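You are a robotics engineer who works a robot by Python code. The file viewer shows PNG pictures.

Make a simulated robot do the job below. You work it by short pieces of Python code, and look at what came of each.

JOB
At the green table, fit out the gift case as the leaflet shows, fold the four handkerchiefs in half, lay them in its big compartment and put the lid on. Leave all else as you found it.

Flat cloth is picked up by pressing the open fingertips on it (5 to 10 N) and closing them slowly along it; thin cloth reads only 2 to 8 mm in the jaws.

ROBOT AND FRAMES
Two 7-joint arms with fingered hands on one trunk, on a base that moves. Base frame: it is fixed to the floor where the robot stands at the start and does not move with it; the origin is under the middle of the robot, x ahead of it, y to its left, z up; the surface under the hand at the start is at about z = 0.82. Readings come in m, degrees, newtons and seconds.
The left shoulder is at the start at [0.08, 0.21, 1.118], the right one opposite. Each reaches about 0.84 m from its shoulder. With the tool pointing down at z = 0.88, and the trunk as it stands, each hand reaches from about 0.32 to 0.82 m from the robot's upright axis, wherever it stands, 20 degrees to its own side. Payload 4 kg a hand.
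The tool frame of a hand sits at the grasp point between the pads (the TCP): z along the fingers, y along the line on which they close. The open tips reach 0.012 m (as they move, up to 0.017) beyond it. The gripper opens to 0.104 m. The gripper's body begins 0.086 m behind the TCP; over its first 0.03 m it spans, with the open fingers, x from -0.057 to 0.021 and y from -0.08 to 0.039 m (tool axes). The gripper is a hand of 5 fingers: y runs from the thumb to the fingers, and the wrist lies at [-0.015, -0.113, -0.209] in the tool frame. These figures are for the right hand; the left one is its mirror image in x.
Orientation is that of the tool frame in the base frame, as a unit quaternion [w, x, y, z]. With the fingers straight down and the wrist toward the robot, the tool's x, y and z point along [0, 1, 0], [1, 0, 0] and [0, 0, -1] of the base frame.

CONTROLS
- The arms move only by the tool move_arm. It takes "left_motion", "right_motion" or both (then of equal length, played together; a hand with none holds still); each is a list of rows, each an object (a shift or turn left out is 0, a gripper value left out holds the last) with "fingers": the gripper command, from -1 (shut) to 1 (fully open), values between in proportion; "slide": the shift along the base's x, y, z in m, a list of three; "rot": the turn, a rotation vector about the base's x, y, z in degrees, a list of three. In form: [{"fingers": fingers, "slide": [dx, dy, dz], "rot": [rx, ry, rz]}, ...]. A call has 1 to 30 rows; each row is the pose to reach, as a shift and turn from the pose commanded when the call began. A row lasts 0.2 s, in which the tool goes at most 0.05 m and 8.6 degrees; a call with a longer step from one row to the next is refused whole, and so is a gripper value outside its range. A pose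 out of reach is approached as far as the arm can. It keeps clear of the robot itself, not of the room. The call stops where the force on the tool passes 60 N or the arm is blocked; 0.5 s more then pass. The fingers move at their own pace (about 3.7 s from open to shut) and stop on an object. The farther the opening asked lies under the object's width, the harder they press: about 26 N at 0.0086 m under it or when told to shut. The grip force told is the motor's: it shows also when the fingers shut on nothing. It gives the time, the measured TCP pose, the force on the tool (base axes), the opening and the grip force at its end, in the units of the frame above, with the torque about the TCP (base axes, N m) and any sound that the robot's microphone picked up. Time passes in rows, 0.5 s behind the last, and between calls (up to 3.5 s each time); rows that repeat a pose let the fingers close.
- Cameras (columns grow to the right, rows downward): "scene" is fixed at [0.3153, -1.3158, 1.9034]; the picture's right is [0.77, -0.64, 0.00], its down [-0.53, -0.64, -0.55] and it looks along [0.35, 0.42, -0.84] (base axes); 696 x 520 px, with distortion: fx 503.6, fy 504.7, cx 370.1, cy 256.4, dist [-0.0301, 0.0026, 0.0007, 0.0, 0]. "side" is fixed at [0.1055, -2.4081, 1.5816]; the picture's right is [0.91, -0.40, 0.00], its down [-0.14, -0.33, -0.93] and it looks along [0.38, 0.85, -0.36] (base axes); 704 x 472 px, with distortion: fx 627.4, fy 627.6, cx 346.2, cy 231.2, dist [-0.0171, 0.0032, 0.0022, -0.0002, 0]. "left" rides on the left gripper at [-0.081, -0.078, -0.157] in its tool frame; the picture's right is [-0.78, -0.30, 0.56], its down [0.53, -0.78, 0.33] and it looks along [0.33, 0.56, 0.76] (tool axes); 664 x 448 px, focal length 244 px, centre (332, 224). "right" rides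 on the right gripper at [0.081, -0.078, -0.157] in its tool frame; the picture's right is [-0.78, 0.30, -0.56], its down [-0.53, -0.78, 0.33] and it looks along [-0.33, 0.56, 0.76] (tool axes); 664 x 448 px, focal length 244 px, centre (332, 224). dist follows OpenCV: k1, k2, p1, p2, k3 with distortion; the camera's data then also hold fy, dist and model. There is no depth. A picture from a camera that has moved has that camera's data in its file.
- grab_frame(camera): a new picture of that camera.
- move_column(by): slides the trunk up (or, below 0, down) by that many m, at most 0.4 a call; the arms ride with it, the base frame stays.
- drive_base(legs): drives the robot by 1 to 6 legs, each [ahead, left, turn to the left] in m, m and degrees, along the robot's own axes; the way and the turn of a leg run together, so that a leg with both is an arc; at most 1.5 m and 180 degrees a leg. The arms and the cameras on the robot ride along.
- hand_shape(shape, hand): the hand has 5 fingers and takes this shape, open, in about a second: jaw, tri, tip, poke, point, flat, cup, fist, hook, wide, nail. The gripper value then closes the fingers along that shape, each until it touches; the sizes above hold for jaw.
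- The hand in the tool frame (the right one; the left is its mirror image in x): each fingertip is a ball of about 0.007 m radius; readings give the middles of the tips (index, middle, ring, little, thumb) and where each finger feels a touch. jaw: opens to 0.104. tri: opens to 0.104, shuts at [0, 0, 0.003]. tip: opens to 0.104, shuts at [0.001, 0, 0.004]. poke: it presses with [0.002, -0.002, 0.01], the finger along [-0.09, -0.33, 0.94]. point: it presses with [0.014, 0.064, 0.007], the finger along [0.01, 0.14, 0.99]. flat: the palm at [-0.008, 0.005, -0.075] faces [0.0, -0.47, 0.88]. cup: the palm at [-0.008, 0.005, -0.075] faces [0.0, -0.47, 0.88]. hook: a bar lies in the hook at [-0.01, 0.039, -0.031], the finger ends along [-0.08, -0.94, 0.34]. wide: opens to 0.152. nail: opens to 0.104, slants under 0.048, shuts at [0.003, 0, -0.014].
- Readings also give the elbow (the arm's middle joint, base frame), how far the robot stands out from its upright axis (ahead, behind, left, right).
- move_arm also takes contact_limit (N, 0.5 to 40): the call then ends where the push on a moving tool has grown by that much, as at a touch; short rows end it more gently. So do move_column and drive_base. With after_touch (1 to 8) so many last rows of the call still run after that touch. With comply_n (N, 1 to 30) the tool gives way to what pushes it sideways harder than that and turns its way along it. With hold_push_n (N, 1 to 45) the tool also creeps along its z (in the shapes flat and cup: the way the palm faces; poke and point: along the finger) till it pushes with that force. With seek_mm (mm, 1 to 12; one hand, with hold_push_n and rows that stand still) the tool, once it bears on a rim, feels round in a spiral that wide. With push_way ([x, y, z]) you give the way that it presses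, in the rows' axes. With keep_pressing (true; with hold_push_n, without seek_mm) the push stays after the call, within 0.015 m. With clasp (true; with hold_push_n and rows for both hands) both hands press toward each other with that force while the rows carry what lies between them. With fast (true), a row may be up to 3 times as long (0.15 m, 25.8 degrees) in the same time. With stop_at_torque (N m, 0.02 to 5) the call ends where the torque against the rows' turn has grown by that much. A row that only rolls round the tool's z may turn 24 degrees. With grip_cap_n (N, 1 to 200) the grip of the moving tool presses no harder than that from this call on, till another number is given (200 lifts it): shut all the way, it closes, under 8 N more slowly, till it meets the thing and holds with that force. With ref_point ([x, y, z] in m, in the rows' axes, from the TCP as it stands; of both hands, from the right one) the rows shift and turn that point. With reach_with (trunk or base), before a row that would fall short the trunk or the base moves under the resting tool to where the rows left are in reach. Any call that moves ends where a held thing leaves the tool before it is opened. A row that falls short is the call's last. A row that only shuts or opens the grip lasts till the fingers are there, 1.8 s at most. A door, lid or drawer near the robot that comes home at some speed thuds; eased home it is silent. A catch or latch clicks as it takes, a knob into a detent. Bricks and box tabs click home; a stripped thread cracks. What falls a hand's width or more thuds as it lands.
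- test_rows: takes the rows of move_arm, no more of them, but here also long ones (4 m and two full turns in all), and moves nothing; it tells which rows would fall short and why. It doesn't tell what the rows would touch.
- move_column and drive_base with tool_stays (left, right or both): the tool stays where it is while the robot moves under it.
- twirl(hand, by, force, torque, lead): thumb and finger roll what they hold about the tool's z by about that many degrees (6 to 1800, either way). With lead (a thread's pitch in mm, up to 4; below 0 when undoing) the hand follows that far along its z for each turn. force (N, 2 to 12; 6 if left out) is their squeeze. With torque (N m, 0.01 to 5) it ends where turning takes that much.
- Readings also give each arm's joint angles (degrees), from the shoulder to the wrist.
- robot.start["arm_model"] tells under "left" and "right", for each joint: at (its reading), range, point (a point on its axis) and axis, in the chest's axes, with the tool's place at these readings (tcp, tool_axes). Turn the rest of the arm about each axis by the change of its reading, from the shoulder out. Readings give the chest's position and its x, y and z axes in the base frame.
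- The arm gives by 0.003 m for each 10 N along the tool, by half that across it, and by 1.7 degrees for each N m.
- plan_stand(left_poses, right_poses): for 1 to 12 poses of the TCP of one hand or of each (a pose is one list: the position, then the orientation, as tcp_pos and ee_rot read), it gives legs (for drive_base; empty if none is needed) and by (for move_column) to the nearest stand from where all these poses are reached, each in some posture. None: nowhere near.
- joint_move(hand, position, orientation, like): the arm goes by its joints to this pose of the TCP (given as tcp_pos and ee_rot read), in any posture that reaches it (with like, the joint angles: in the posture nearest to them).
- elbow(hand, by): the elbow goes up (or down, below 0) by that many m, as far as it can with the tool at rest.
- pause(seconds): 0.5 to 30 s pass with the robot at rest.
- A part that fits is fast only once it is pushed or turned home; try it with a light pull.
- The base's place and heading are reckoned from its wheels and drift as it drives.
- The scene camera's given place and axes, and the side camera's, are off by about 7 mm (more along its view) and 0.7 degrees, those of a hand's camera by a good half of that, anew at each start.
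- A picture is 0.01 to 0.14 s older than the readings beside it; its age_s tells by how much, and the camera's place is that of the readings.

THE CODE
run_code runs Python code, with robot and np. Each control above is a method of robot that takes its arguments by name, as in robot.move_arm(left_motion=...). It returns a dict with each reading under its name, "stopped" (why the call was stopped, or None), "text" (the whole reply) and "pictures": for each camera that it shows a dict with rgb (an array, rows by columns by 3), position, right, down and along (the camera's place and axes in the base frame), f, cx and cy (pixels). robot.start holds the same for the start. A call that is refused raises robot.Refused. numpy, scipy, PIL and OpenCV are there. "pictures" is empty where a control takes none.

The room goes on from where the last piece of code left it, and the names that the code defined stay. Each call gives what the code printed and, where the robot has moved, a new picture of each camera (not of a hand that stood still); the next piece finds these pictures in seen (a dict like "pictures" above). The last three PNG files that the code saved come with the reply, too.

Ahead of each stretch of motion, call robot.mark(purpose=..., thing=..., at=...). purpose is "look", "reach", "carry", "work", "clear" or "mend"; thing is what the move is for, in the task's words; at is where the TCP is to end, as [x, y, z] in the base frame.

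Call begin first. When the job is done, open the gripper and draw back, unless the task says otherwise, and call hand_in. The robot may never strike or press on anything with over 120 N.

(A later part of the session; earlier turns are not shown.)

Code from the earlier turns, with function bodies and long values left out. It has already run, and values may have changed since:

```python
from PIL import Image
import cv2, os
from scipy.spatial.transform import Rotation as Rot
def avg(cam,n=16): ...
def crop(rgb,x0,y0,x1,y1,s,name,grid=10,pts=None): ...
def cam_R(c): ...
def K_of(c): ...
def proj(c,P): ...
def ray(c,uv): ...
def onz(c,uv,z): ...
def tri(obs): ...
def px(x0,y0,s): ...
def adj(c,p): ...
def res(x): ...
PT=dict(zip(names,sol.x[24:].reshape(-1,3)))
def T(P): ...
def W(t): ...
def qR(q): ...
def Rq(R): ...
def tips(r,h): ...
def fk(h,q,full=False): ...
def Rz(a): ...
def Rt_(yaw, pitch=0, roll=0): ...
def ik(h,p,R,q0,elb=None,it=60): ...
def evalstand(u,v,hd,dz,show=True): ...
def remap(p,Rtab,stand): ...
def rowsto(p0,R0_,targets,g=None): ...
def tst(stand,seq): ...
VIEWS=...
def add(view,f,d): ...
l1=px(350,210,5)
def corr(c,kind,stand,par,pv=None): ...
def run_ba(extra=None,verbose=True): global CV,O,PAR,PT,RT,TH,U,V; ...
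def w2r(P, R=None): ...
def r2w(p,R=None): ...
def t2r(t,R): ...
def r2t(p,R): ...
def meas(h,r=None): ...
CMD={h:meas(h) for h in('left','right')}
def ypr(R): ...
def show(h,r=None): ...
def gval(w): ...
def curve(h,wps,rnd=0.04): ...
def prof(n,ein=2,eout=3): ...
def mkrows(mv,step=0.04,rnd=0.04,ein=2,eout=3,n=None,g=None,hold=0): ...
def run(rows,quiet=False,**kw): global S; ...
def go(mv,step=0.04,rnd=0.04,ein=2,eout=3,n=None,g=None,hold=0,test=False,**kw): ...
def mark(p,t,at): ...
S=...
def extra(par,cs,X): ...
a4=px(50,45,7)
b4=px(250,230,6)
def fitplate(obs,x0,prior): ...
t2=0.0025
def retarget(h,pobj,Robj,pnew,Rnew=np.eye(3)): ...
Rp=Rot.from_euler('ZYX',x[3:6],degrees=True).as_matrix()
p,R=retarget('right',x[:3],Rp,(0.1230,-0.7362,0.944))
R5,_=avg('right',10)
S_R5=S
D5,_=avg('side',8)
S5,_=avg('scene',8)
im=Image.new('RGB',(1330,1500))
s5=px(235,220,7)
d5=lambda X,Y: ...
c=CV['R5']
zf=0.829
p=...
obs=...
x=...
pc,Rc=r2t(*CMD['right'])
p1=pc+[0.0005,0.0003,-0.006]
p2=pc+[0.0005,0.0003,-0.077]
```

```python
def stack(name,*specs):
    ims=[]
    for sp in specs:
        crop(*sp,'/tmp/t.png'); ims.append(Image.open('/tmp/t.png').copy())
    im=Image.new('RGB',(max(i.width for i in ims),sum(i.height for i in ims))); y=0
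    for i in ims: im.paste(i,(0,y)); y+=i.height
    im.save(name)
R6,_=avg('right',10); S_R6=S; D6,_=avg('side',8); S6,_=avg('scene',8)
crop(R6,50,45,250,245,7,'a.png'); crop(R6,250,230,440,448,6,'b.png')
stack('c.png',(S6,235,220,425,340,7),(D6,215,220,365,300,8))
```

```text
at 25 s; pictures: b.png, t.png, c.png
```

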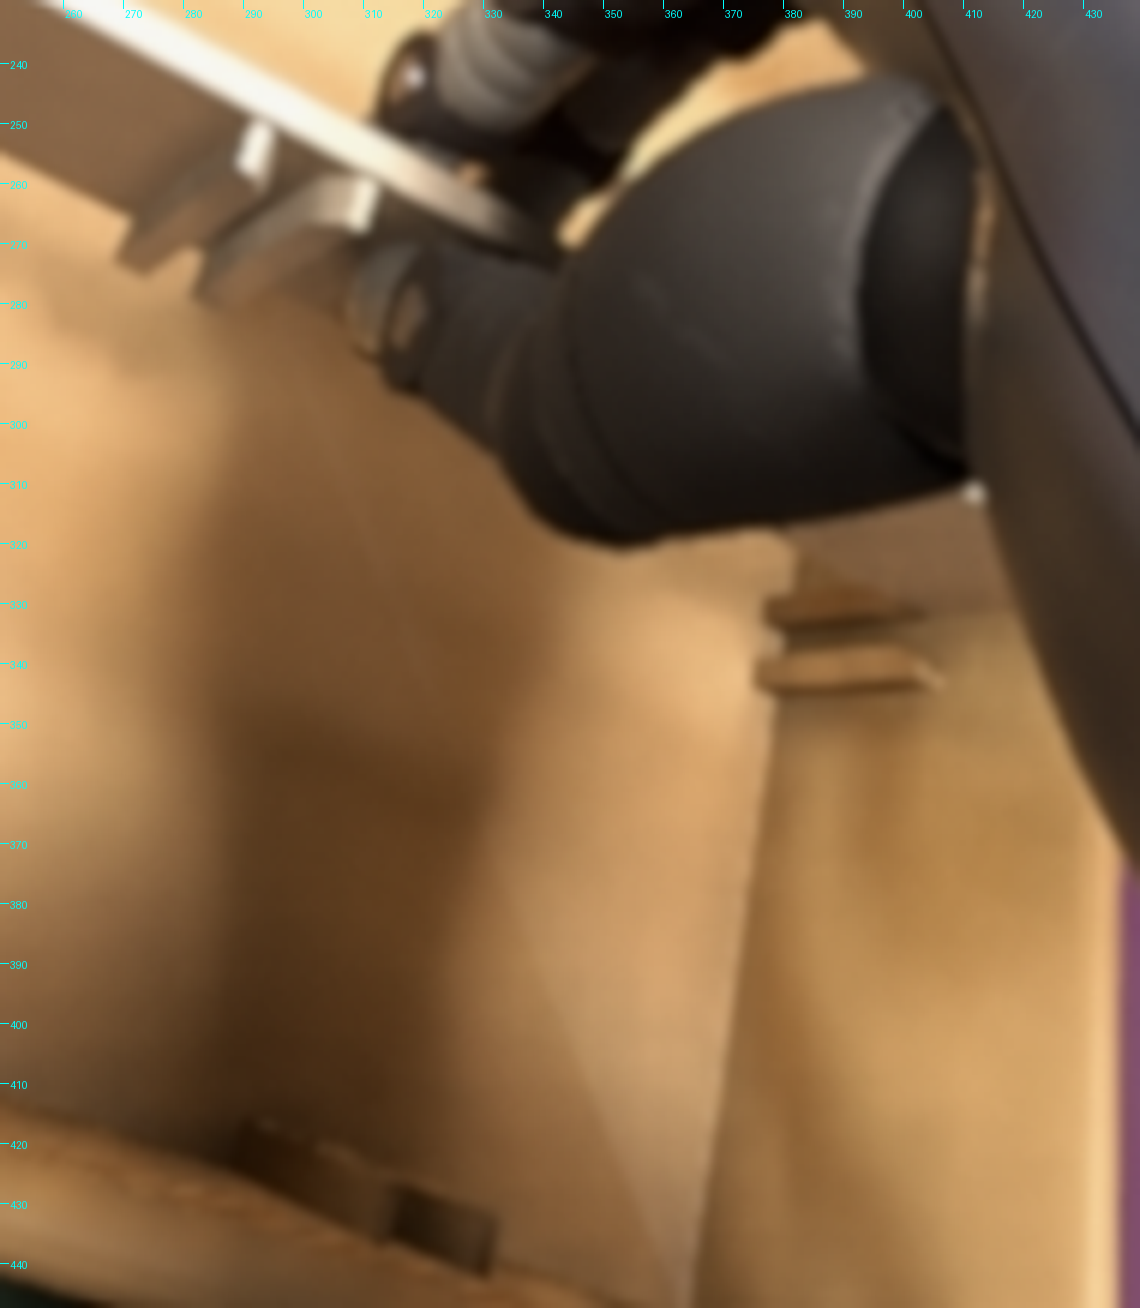

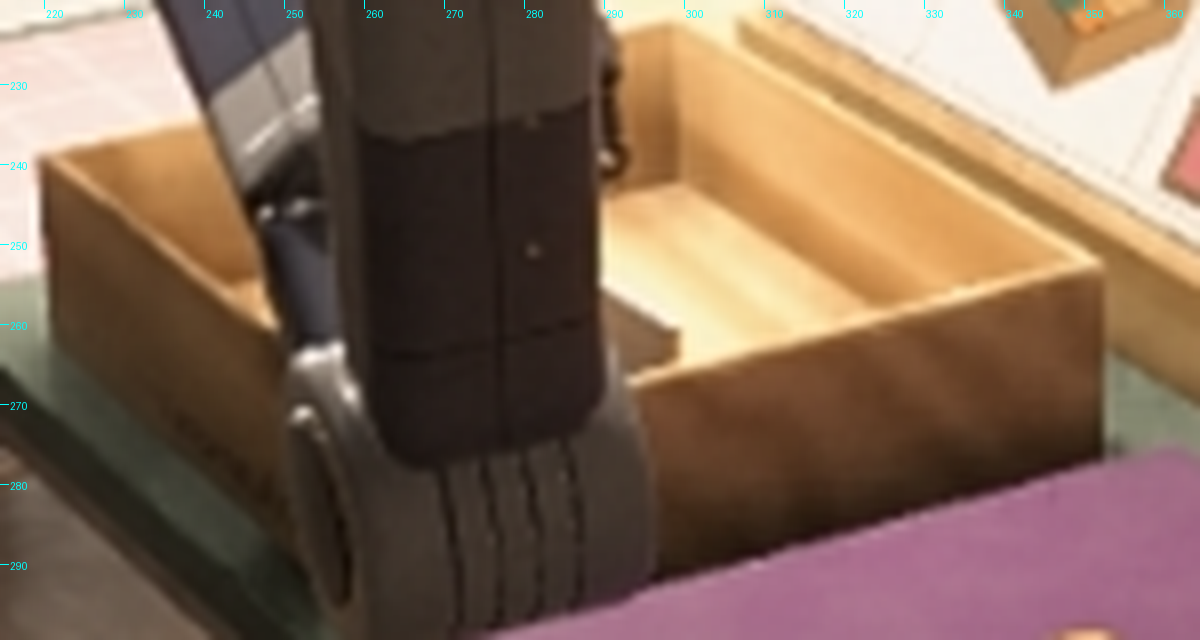

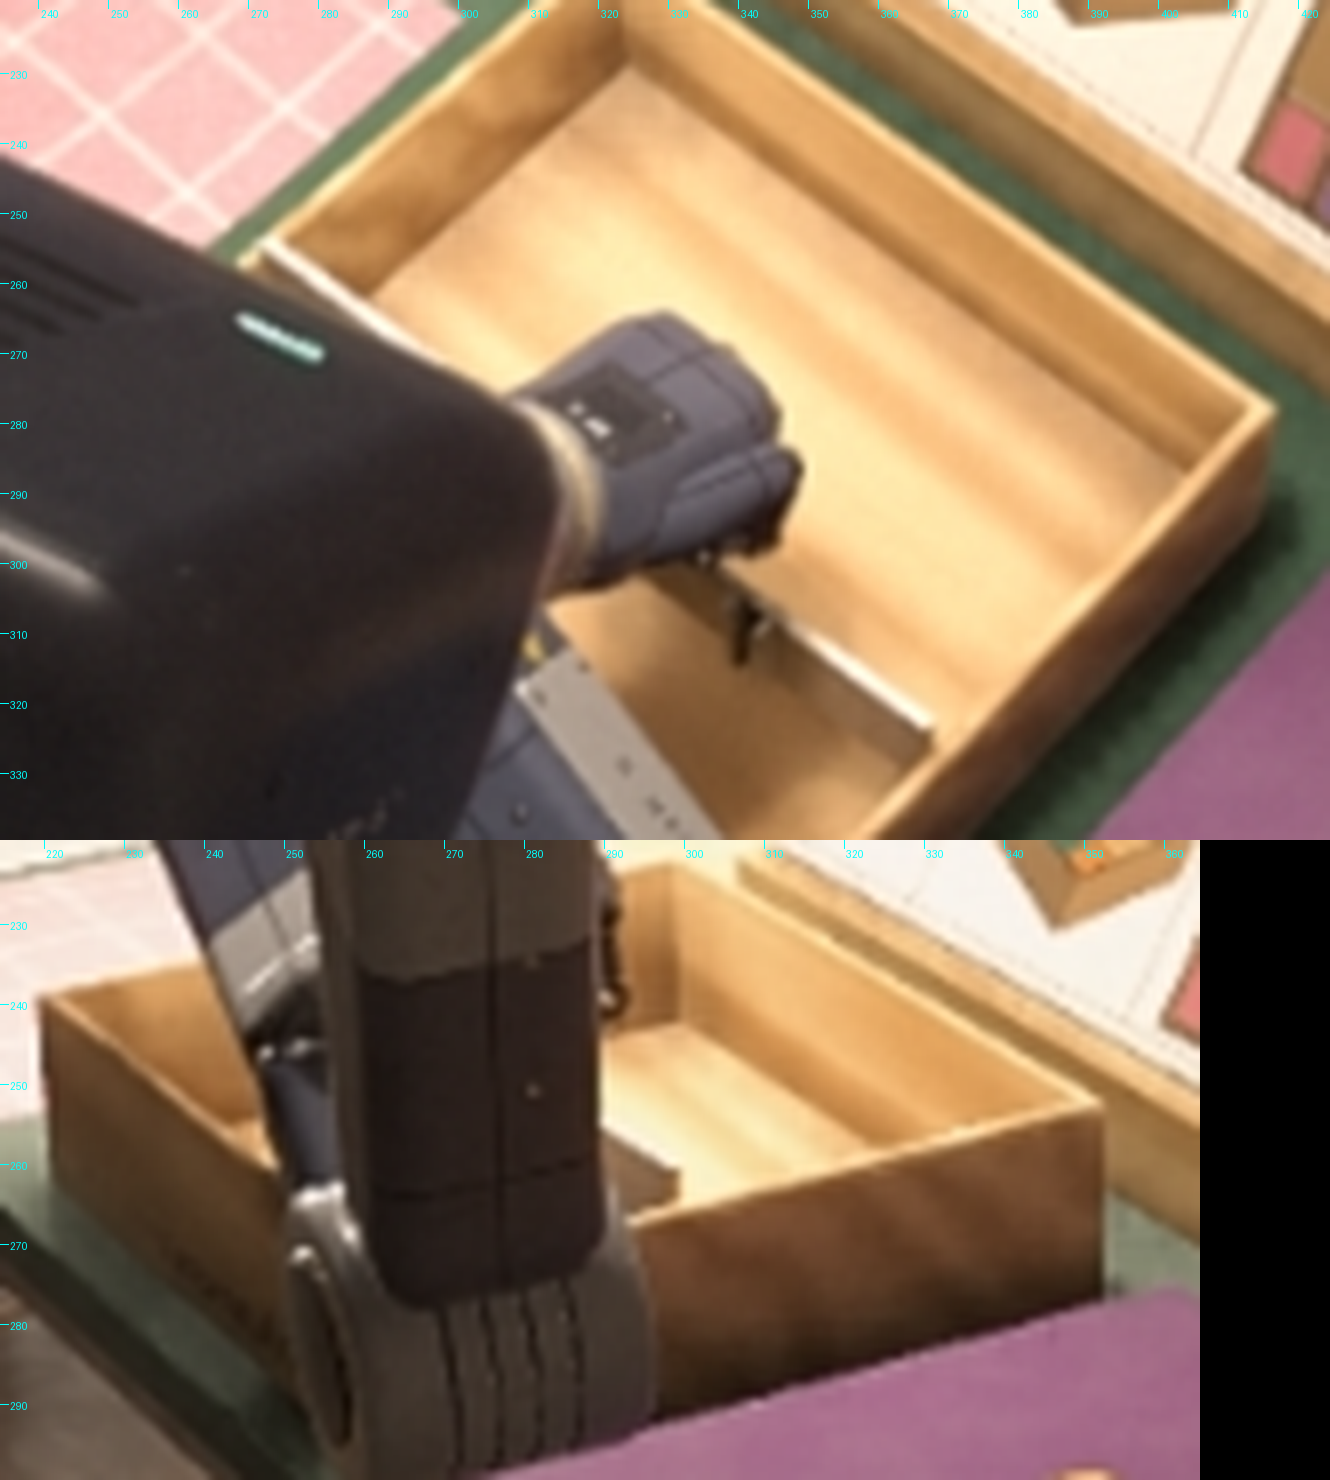

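```python
def cropim(rgb,x0,y0,x1,y1,s,grid=10,pts=None,segs=None):
    from PIL import ImageDraw
    if isinstance(rgb,dict): rgb=rgb['rgb']
    im=Image.fromarray(rgb[y0:y1,x0:x1]).resize(((x1-x0)*s,(y1-y0)*s),Image.LANCZOS); d=ImageDraw.Draw(im)
    f=lambda p:((p[0]-x0+.5)*s,(p[1]-y0+.5)*s)
    if grid:
        for x in range((x0//grid+1)*grid,x1,grid): X=(x-x0+.5)*s; d.line([X,0,X,8],fill=(0,255,255)); d.text((X+2,8),str(x),fill=(0,255,255))
        for y in range((y0//grid+1)*grid,y1,grid): Y=(y-y0+.5)*s; d.line([0,Y,8,Y],fill=(0,255,255)); d.text((10,Y-4),str(y),fill=(0,255,255))
    if pts is not None:
        for p in pts: X,Y=f(p); d.ellipse([X-2,Y-2,X+2,Y+2],fill=(0,255,0))
    if segs is not None:
        for a,b in segs: d.line([f(a),f(b)],fill=(0,0,255))
    return im
def stack(name,*specs):
    ims=[cropim(*sp) for sp in specs]
    im=Image.new('RGB',(max(i.width for i in ims),sum(i.height for i in ims))); y=0
    for i in ims: im.paste(i,(0,y)); y+=i.height
    im.save(name)
crop(R6,50,45,250,245,7,'a.png')
```

```text
at 25 s; pictures: a.png
```

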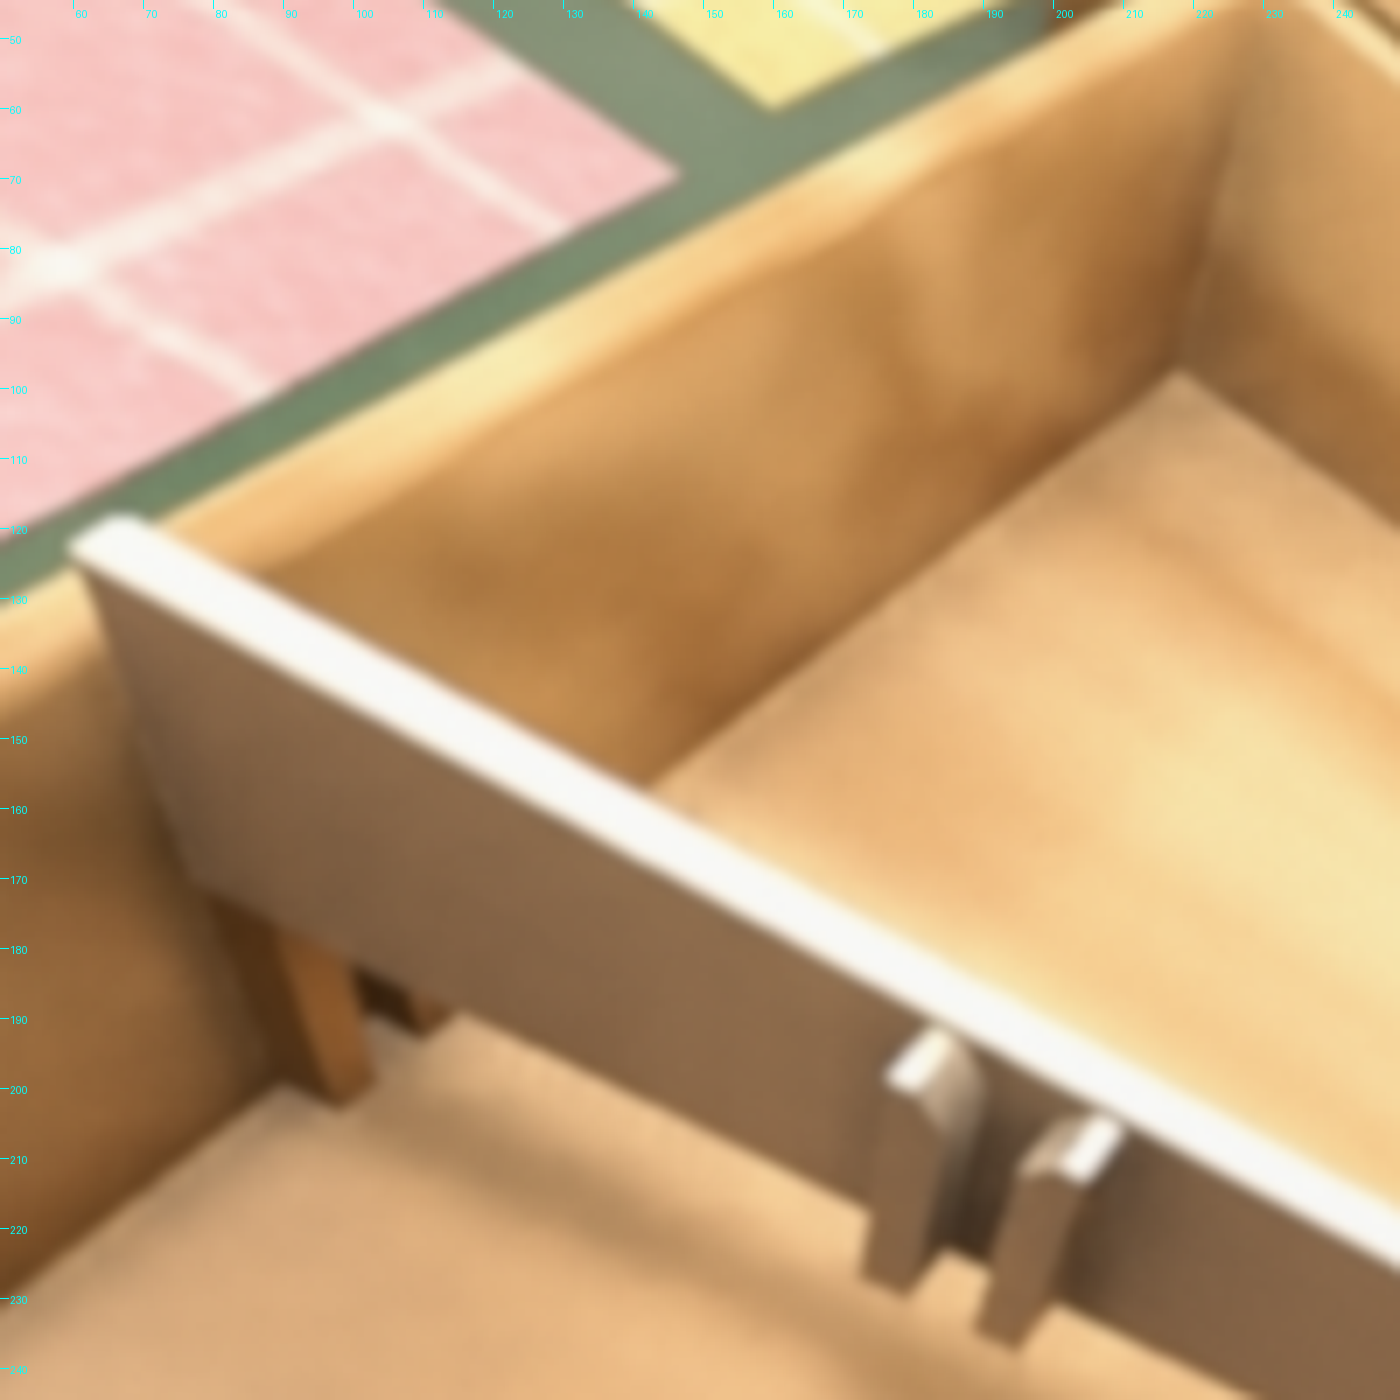

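```python
print(S_R5['right_fingertips'],S['right_fingertips'])
VIEWS['R6']=(R6,'right',1); d6=lambda X,Y:px(215,220,8)(X,Y-840)
add('R6',a4,{'floor_fl':(1178,370),'p_fr':(683,173),'y_nr':(773,111)})
add('R6',b4,{'rib3':(928,675)})
run_ba(extra,False); c=CV['R6']
for p in [a4(650,788),a4(282,1085),a4(375,1080),a4(422,1040),b4(772,700),b4(693,1290)]: print(T(onz(c,p,zf)))
obs=[(c,lambda x:[-t2,x[6]/2,0],a4(66,546),.4),(c,lambda x:[t2,x[6]/2,0],a4(125,511),.6),(c,lambda x:[-t2,x[6]/2,-x[7]],a4(192,882),.6),
(c,lambda x:[-t2,-x[6]/2,-x[7]],b4(925,612),1.2),
(c,lambda x:[-t2-x[8],x[9]+.0075,-x[7]],a4(859,1277),.5),(c,lambda x:[-t2-x[8],x[9]-.0075,-x[7]],a4(1015,1352),.5),
(c,lambda x:[-t2-x[8],.0075,-x[7]],b4(115,262),.5),(c,lambda x:[-t2-x[8],-.0075,-x[7]],b4(215,312),.7),
(c,lambda x:[-t2-x[8],x[9]+.0073,-x[10]],a4(897,1086),.5),(c,lambda x:[-t2-x[8],x[9]-.0073,-x[10]],a4(1073,1178),.5),
(c,lambda x:[-t2-x[8],.0073,-x[10]],b4(247,174),.5),(c,lambda x:[-t2-x[8],-.0073,-x[10]],b4(354,228),.5),
(CV['scene'],lambda x:[0,-x[6]/2,0],s5(931,727),.4),(CV['scene'],lambda x:[0,x[6]/2,0],s5(265,240),.5),
(CV['side'],lambda x:[0,-x[6]/2,0],d6(673,1169),.4)]
x6=fitplate(obs,x.copy(),lambda x:np.array([(x[6]-0.2865)/0.0004,(x[7]-0.042)/0.0004,(x[9]-0.074)/0.0005]))
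Rp=Rot.from_euler('ZYX',x6[3:6],degrees=True)
for e in (1,-1): print(x6[:3]+Rp.apply([0,e*x6[6]/2,-x6[7]]))
```

```text
[[0.0079, 0.0061, 0.0054], [-0.0093, 0.0073, 0.0044], [-0.0247, -0.0038, -0.0655], [-0.0375, -0.0058, -0.0712], [-0.0008, -0.0074, 0.0022]] [[0.0092, 0.0054, 0.0039], [-0.0104, 0.0072, 0.0032], [-0.0247, -0.0038, -0.0655], [-0.0375, -0.0058, -0.0712], [-0.0008, -0.0074, 0.0022]]
[ 0.1681 -0.5917  0.829 ]
[ 0.1147 -0.5921  0.829 ]
[ 0.1197 -0.5974  0.829 ]
[ 0.1261 -0.5973  0.829 ]
[ 0.1143 -0.8797  0.829 ]
[ 0.0319 -0.8808  0.829 ]
fit [ 0.1226 -0.7359  0.9093  2.4964  0.1576  0.4423  0.2864  0.042   0.0062  0.0742  0.0021] 
 sd [0.0003 0.0002 0.0004 0.1251 0.4142 0.175  0.0004 0.0003 0.0004 0.0002 0.0007] 
 res [-0.5  0.1  0.4 -0.3  0.4  0.1  0.7  0.4  0.5  0.3 -0.7 -0.3  0.1  0.3 -0.1 -0.3  0.2 -0.1  0.3 -0.1 -0.6 -0.5  0.3  0.6 -0.6 -0.3 -1.  -0.1  1.2  0.6 -0.2
 -0.1  0.4]
[ 0.1163 -0.5925  0.8684]
[ 0.1287 -0.8787  0.8662]
at 25 s; pictures: none, as the robot has not moved
```

```python
p,R=retarget('right',x6[:3],Rp.as_matrix(),(0.1232,-0.7362,0.9125)); print(p,ypr(R))
pc,Rc=r2t(*CMD['right'])
mark('mend','long divider',p)
go({'right':[(pc+[0,0,0.003],Rc),(p,R)]},n=3,rnd=0.002); print(S['right_fingertips'])
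R7,_=avg('right',6); S7,_=avg('scene',6)
crop(R7,50,45,250,245,7,'a.png'); crop(R7,250,230,440,448,6,'b.png'); crop(S7,235,220,425,340,7,'c.png')
```

```text
[ 0.1241 -0.7584  0.9001] [-1.9117 -3.2561  2.3079]
right tcp [ 0.1235 -0.7587  0.8998] yaw,aboutV,aboutU [-1.71 -3.32  2.3 ] cmd [ 0.1241 -0.7584  0.9001] [-1.91 -3.26  2.31] F [-1.9  0.8 -3.2] M [-0.16 -0.56 -0.17] w 0.0 grip 25.8
t 26.4 rows 3 stopped: None ['right_touch: [[0.0089, 0.0017, 0.0035], [-0.0098, 0.0018, 0.0032], -, -, [-0.0001, -0.0023, 0.0029]]', "right joints allow a turn about the tool's z of: [130.0, -270.0]"]
[[0.0092, 0.0054, 0.0039], [-0.0104, 0.0072, 0.0032], [-0.0247, -0.0038, -0.0655], [-0.0375, -0.0058, -0.0712], [-0.0002, -0.0076, 0.0011]]
at 26 s; pictures: scene, right, side, a.png, b.png, c.png
```

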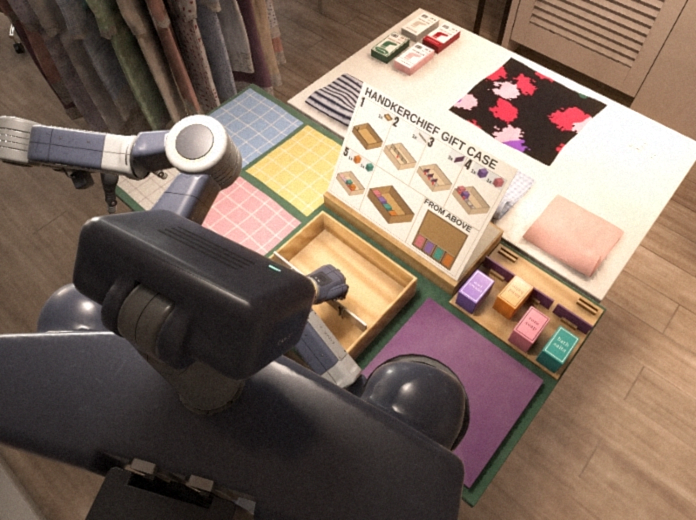

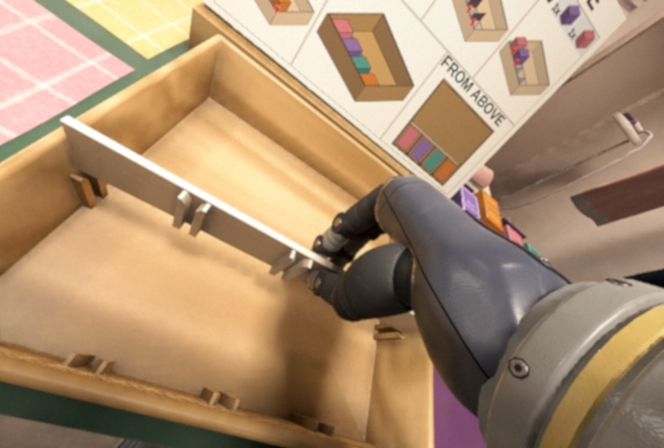

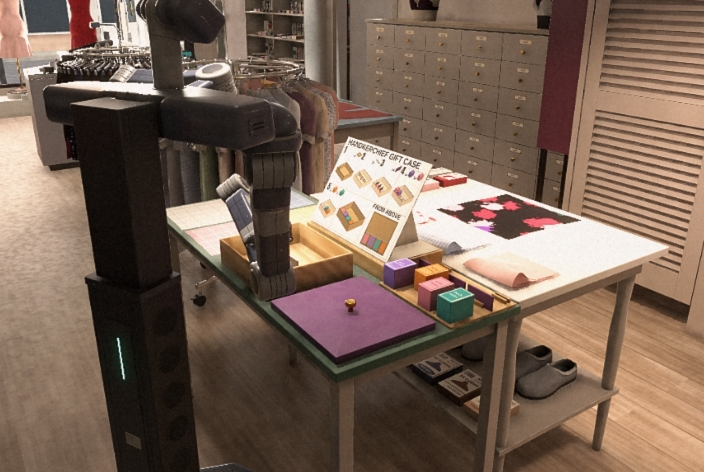

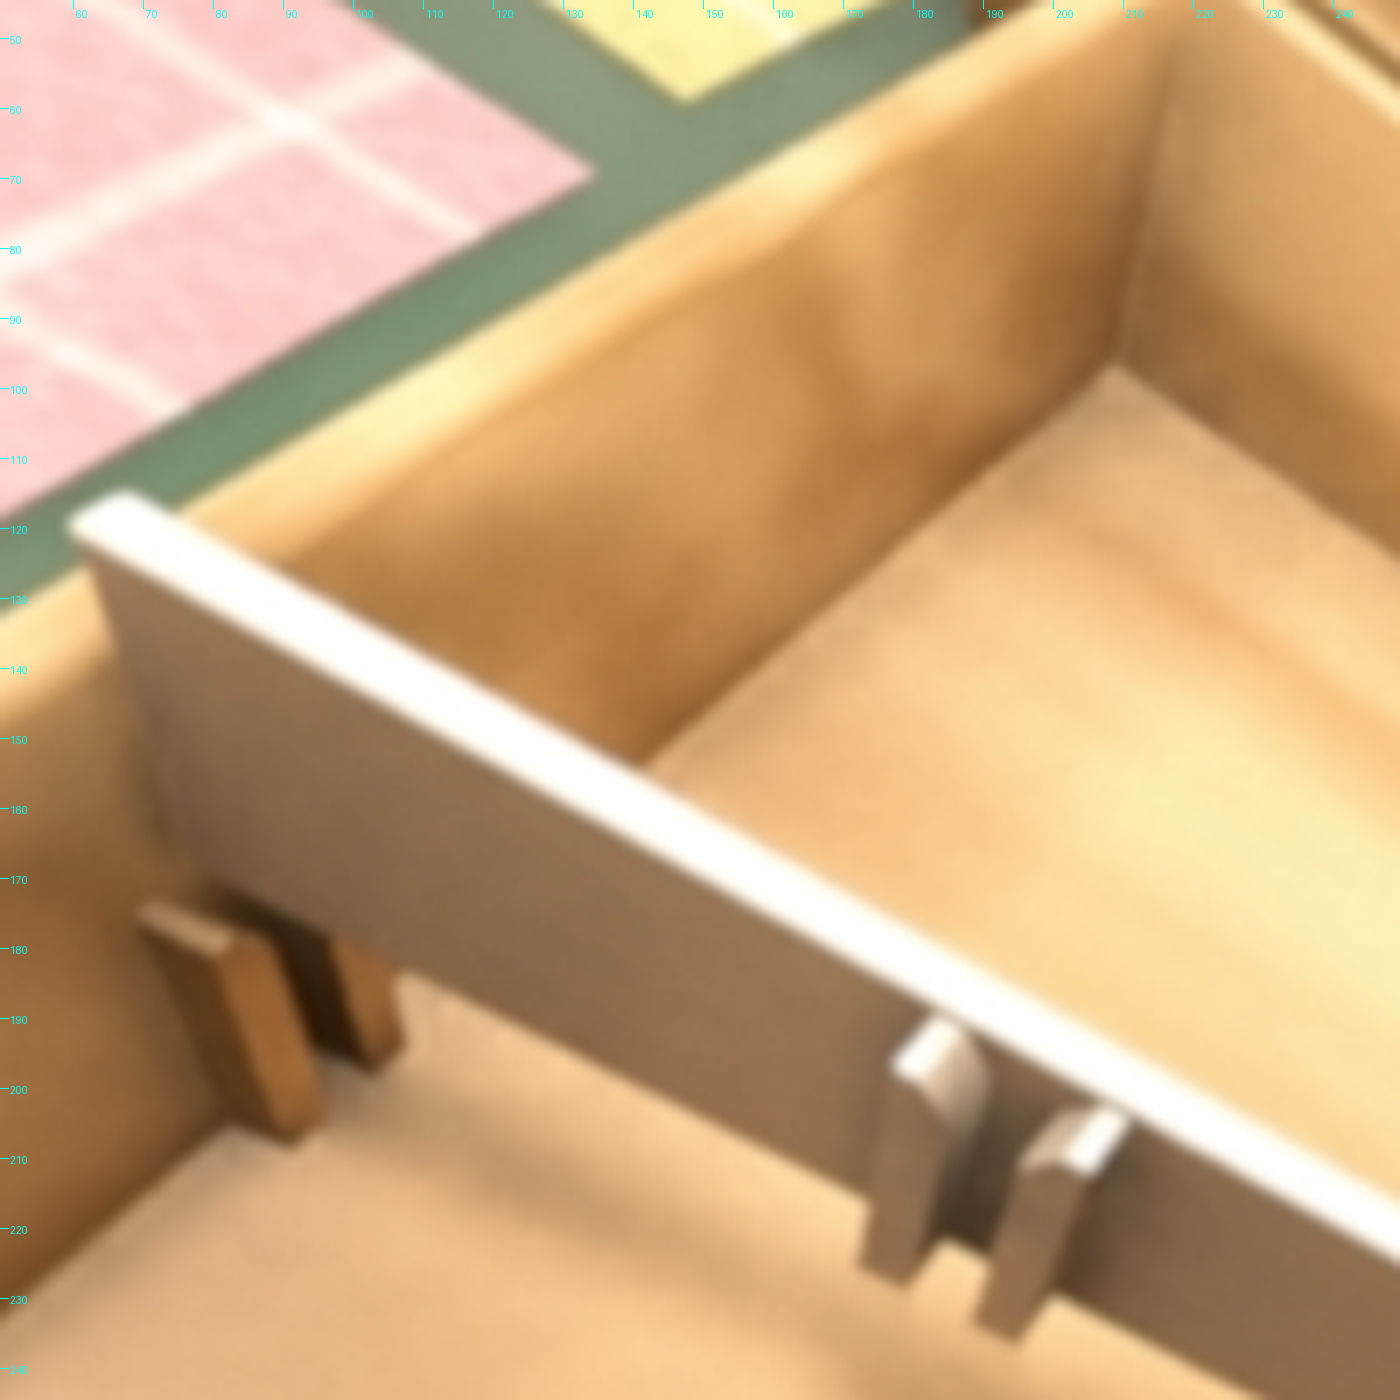

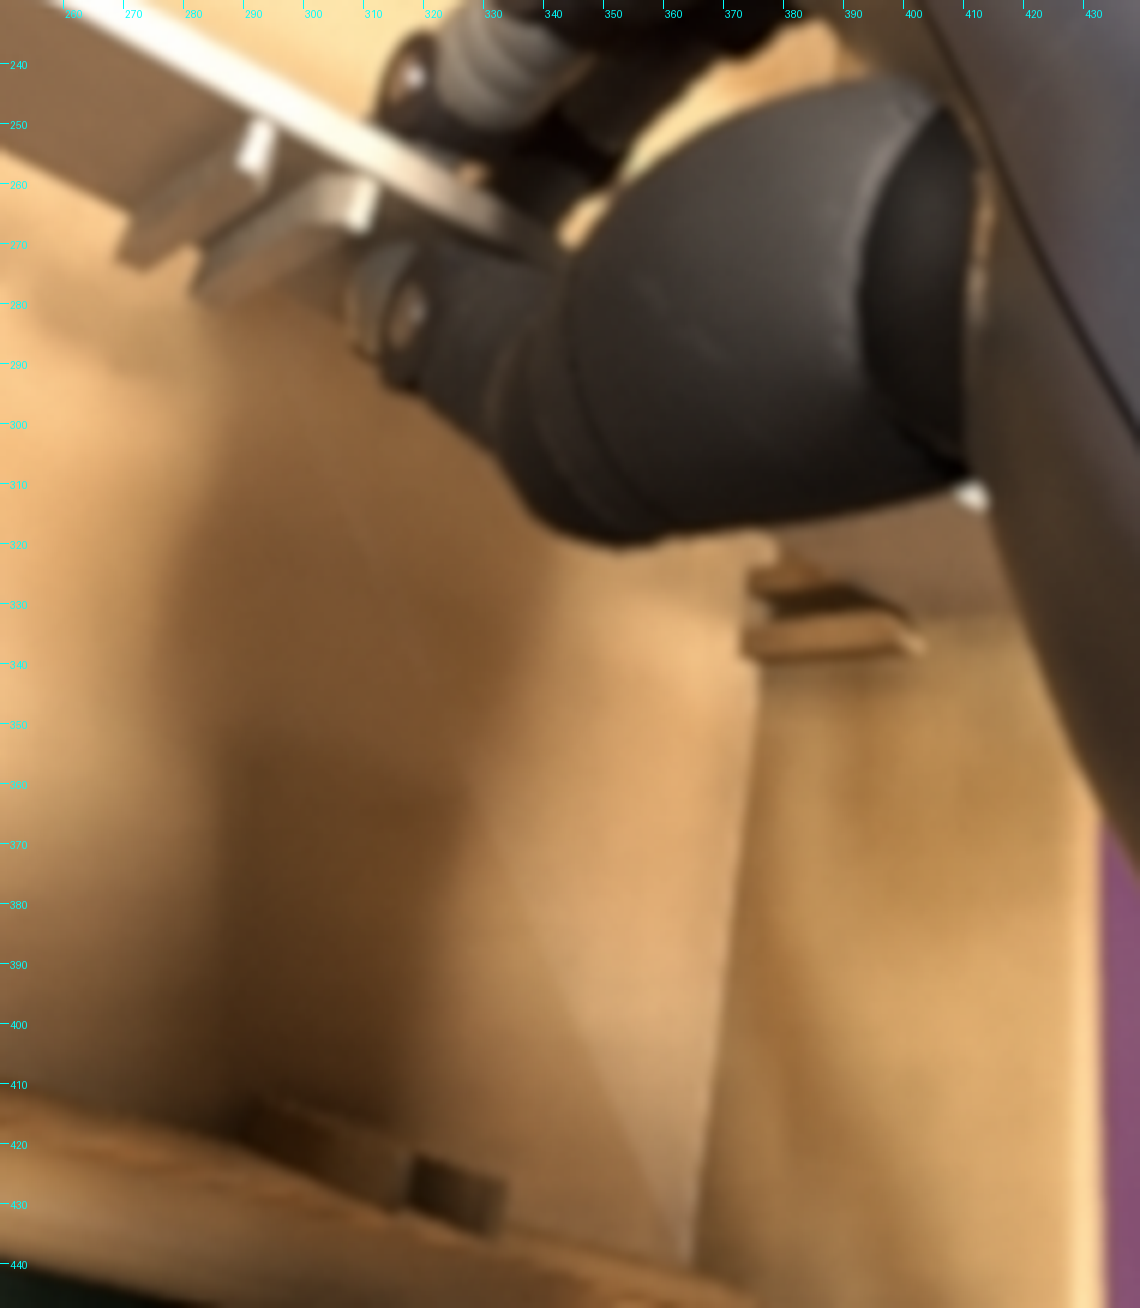

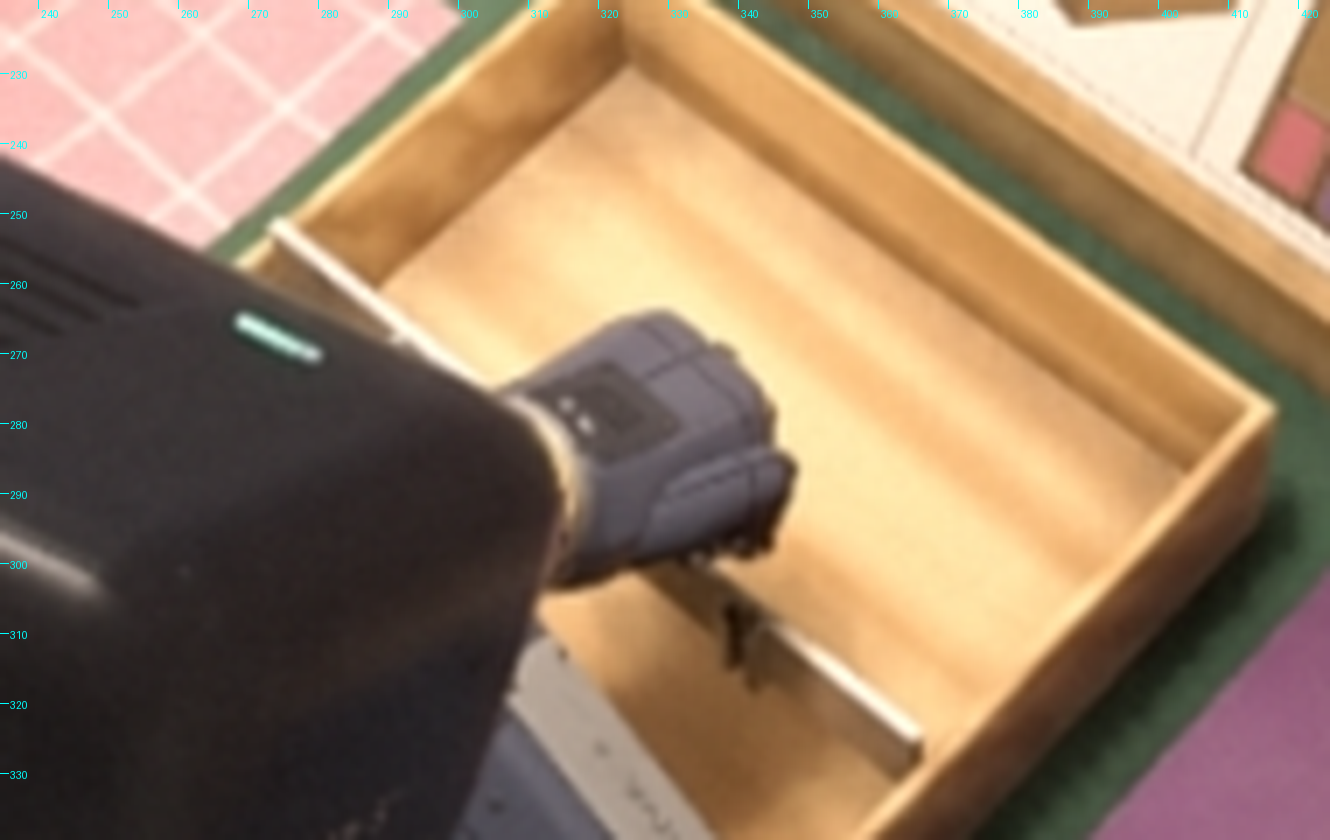

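```python
pc,Rc=r2t(*CMD['right']); p2=pc+[0.0003,0,-0.046]
mark('work','long divider into its grooves',p2)
go({'right':[(p2,Rc)]},step=0.006,ein=0,eout=2,contact_limit=10); print(S['right_elbow'])
R8,_=avg('right',4); crop(R8,40,80,440,400,3,'a.png')
```

```text
right tcp [ 0.1242 -0.7585  0.8562] yaw,aboutV,aboutU [-1.87 -3.4   2.38] cmd [ 0.1244 -0.7584  0.8541] [-1.91 -3.26  2.31] F [ 1.3 -1.7  8. ] M [0.18 0.43 0.18] w 0.0 grip 26.7
t 28.6 rows 9 stopped: None ['right_touch: [[0.0106, 0.0004, 0.0036], [-0.0098, 0.002, 0.0035], -, -, [0.0004, -0.0023, 0.0034]]', "right joints allow a turn about the tool's z of: [130.0, -270.0]"]
[0.467, -1.165, 0.964]
at 29 s; pictures: scene, right, side, a.png
```

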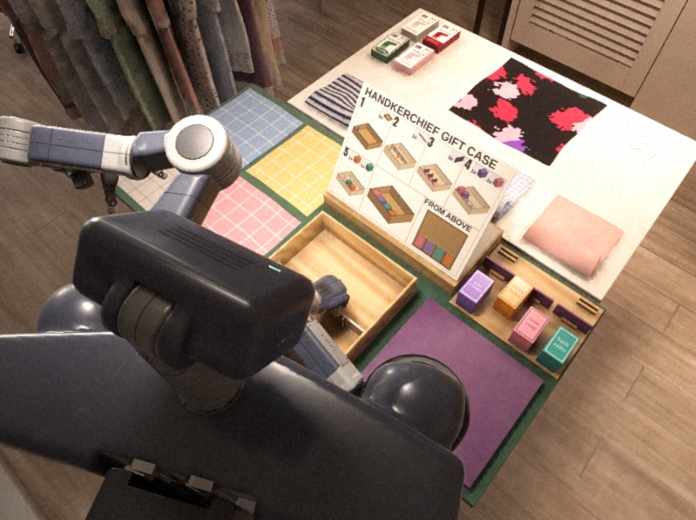

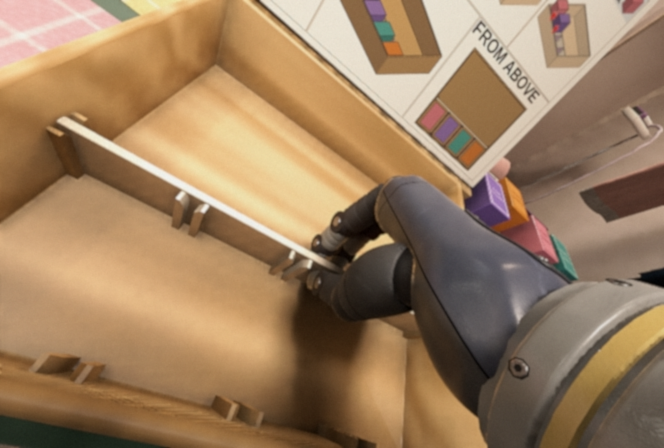

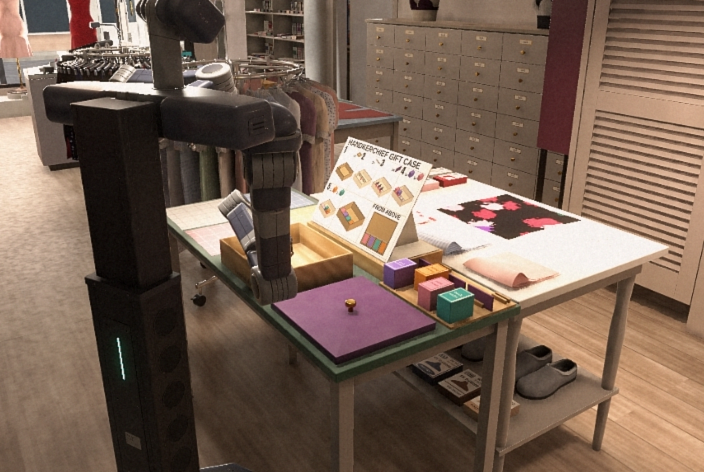

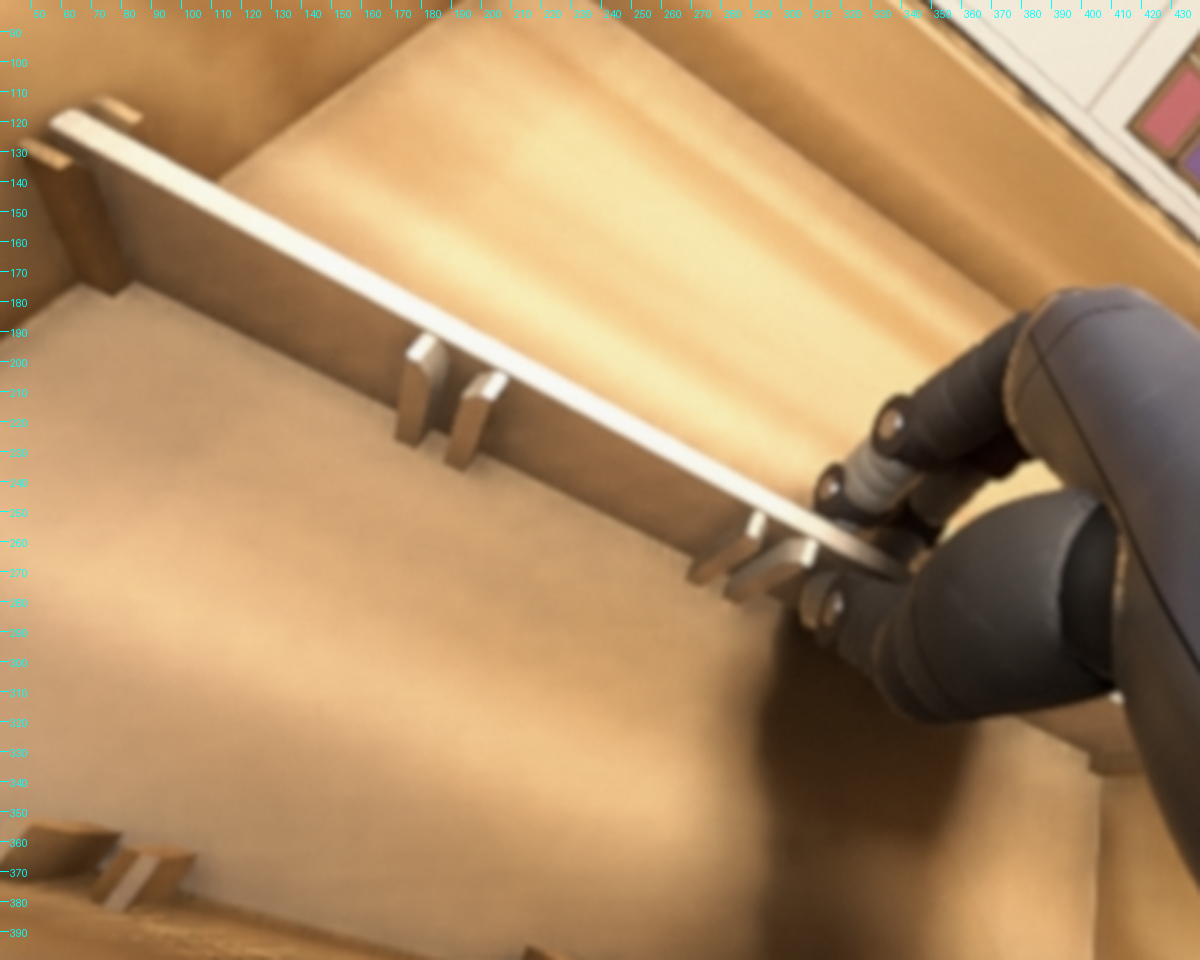

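```python
R8,_=avg('right',8); S_R8=S
pc,Rc=r2t(*CMD['right'])
mark('clear','long divider',pc+[0,0,0.1])
run({'right_motion':[{'fingers':gval(0.026),'slide':[0,0,0.002]}]})
s1c=np.array([0.4687,-1.0137,0.869])
mv={'right':[(pc+[0,0,0.095],Rc),((0.25,-1.0,0.96),Rt_(0)),((s1c[0]-0.02,s1c[1]-0.003,0.95),Rt_(0)),((s1c[0],s1c[1],0.895),Rt_(0))]}
rows=mkrows(mv,step=0.04,rnd=[0.035,0.07,0.03],ein=2,eout=4); tr=robot.test_rows(**rows)['text']; print(len(rows['right_motion']),tr)
if tr.startswith('every row'):
    mark('reach','short divider',(s1c[0],s1c[1],0.857)); run(rows); print(S['right_fingertips'],S['right_joint angles'],S['right_elbow'])
    R9,_=avg('right',6); crop(R9,160,150,420,380,5,'a.png'); crop(R8,0,90,330,448,4,'b.png')
```

```text
right tcp [ 0.1244 -0.7586  0.8558] yaw,aboutV,aboutU [-1.79 -3.16  2.31] cmd [ 0.1244 -0.7584  0.8561] [-1.91 -3.26  2.31] F [0.1 1.1 1.2] M [-0.03  0.15  0.08] w 0.0036 grip 0.0
t 29.3 rows 1 stopped: None ["right joints allow a turn about the tool's z of: [130.0, -270.0]"]
18 every row is in reach
right fingertips at the last pose, as now bent (base frame): [[0.976, -1.021, 0.89], [0.98, -1.041, 0.89], [0.958, -1.06, 0.957], [0.959, -1.072, 0.963], [0.942, -1.037, 0.891]]
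right tcp [ 0.468  -1.0138  0.8944] yaw,aboutV,aboutU [-0.26 -0.17  0.15] cmd [ 0.4687 -1.0137  0.895 ] [ 0.  0. -0.] F [ 0.5 -1.1  1.7] M [0.26 0.44 0.17] w 0.0256 grip 0.0
t 34.4 rows 18 stopped: None ["right joints allow a turn about the tool's z of: [100.0, -100.0]"]
[[0.0086, 0.0191, 0.0032], [-0.0087, 0.0203, 0.0042], [-0.0252, -0.0072, -0.0552], [-0.036, -0.0082, -0.062], [-0.0001, -0.0215, 0.0036]] [4.0, 33.0, 16.7, 75.7, -13.1, -70.2, 6.0] [0.575, -1.138, 0.997]
at 34 s; pictures: scene, right, side, a.png, b.png
```

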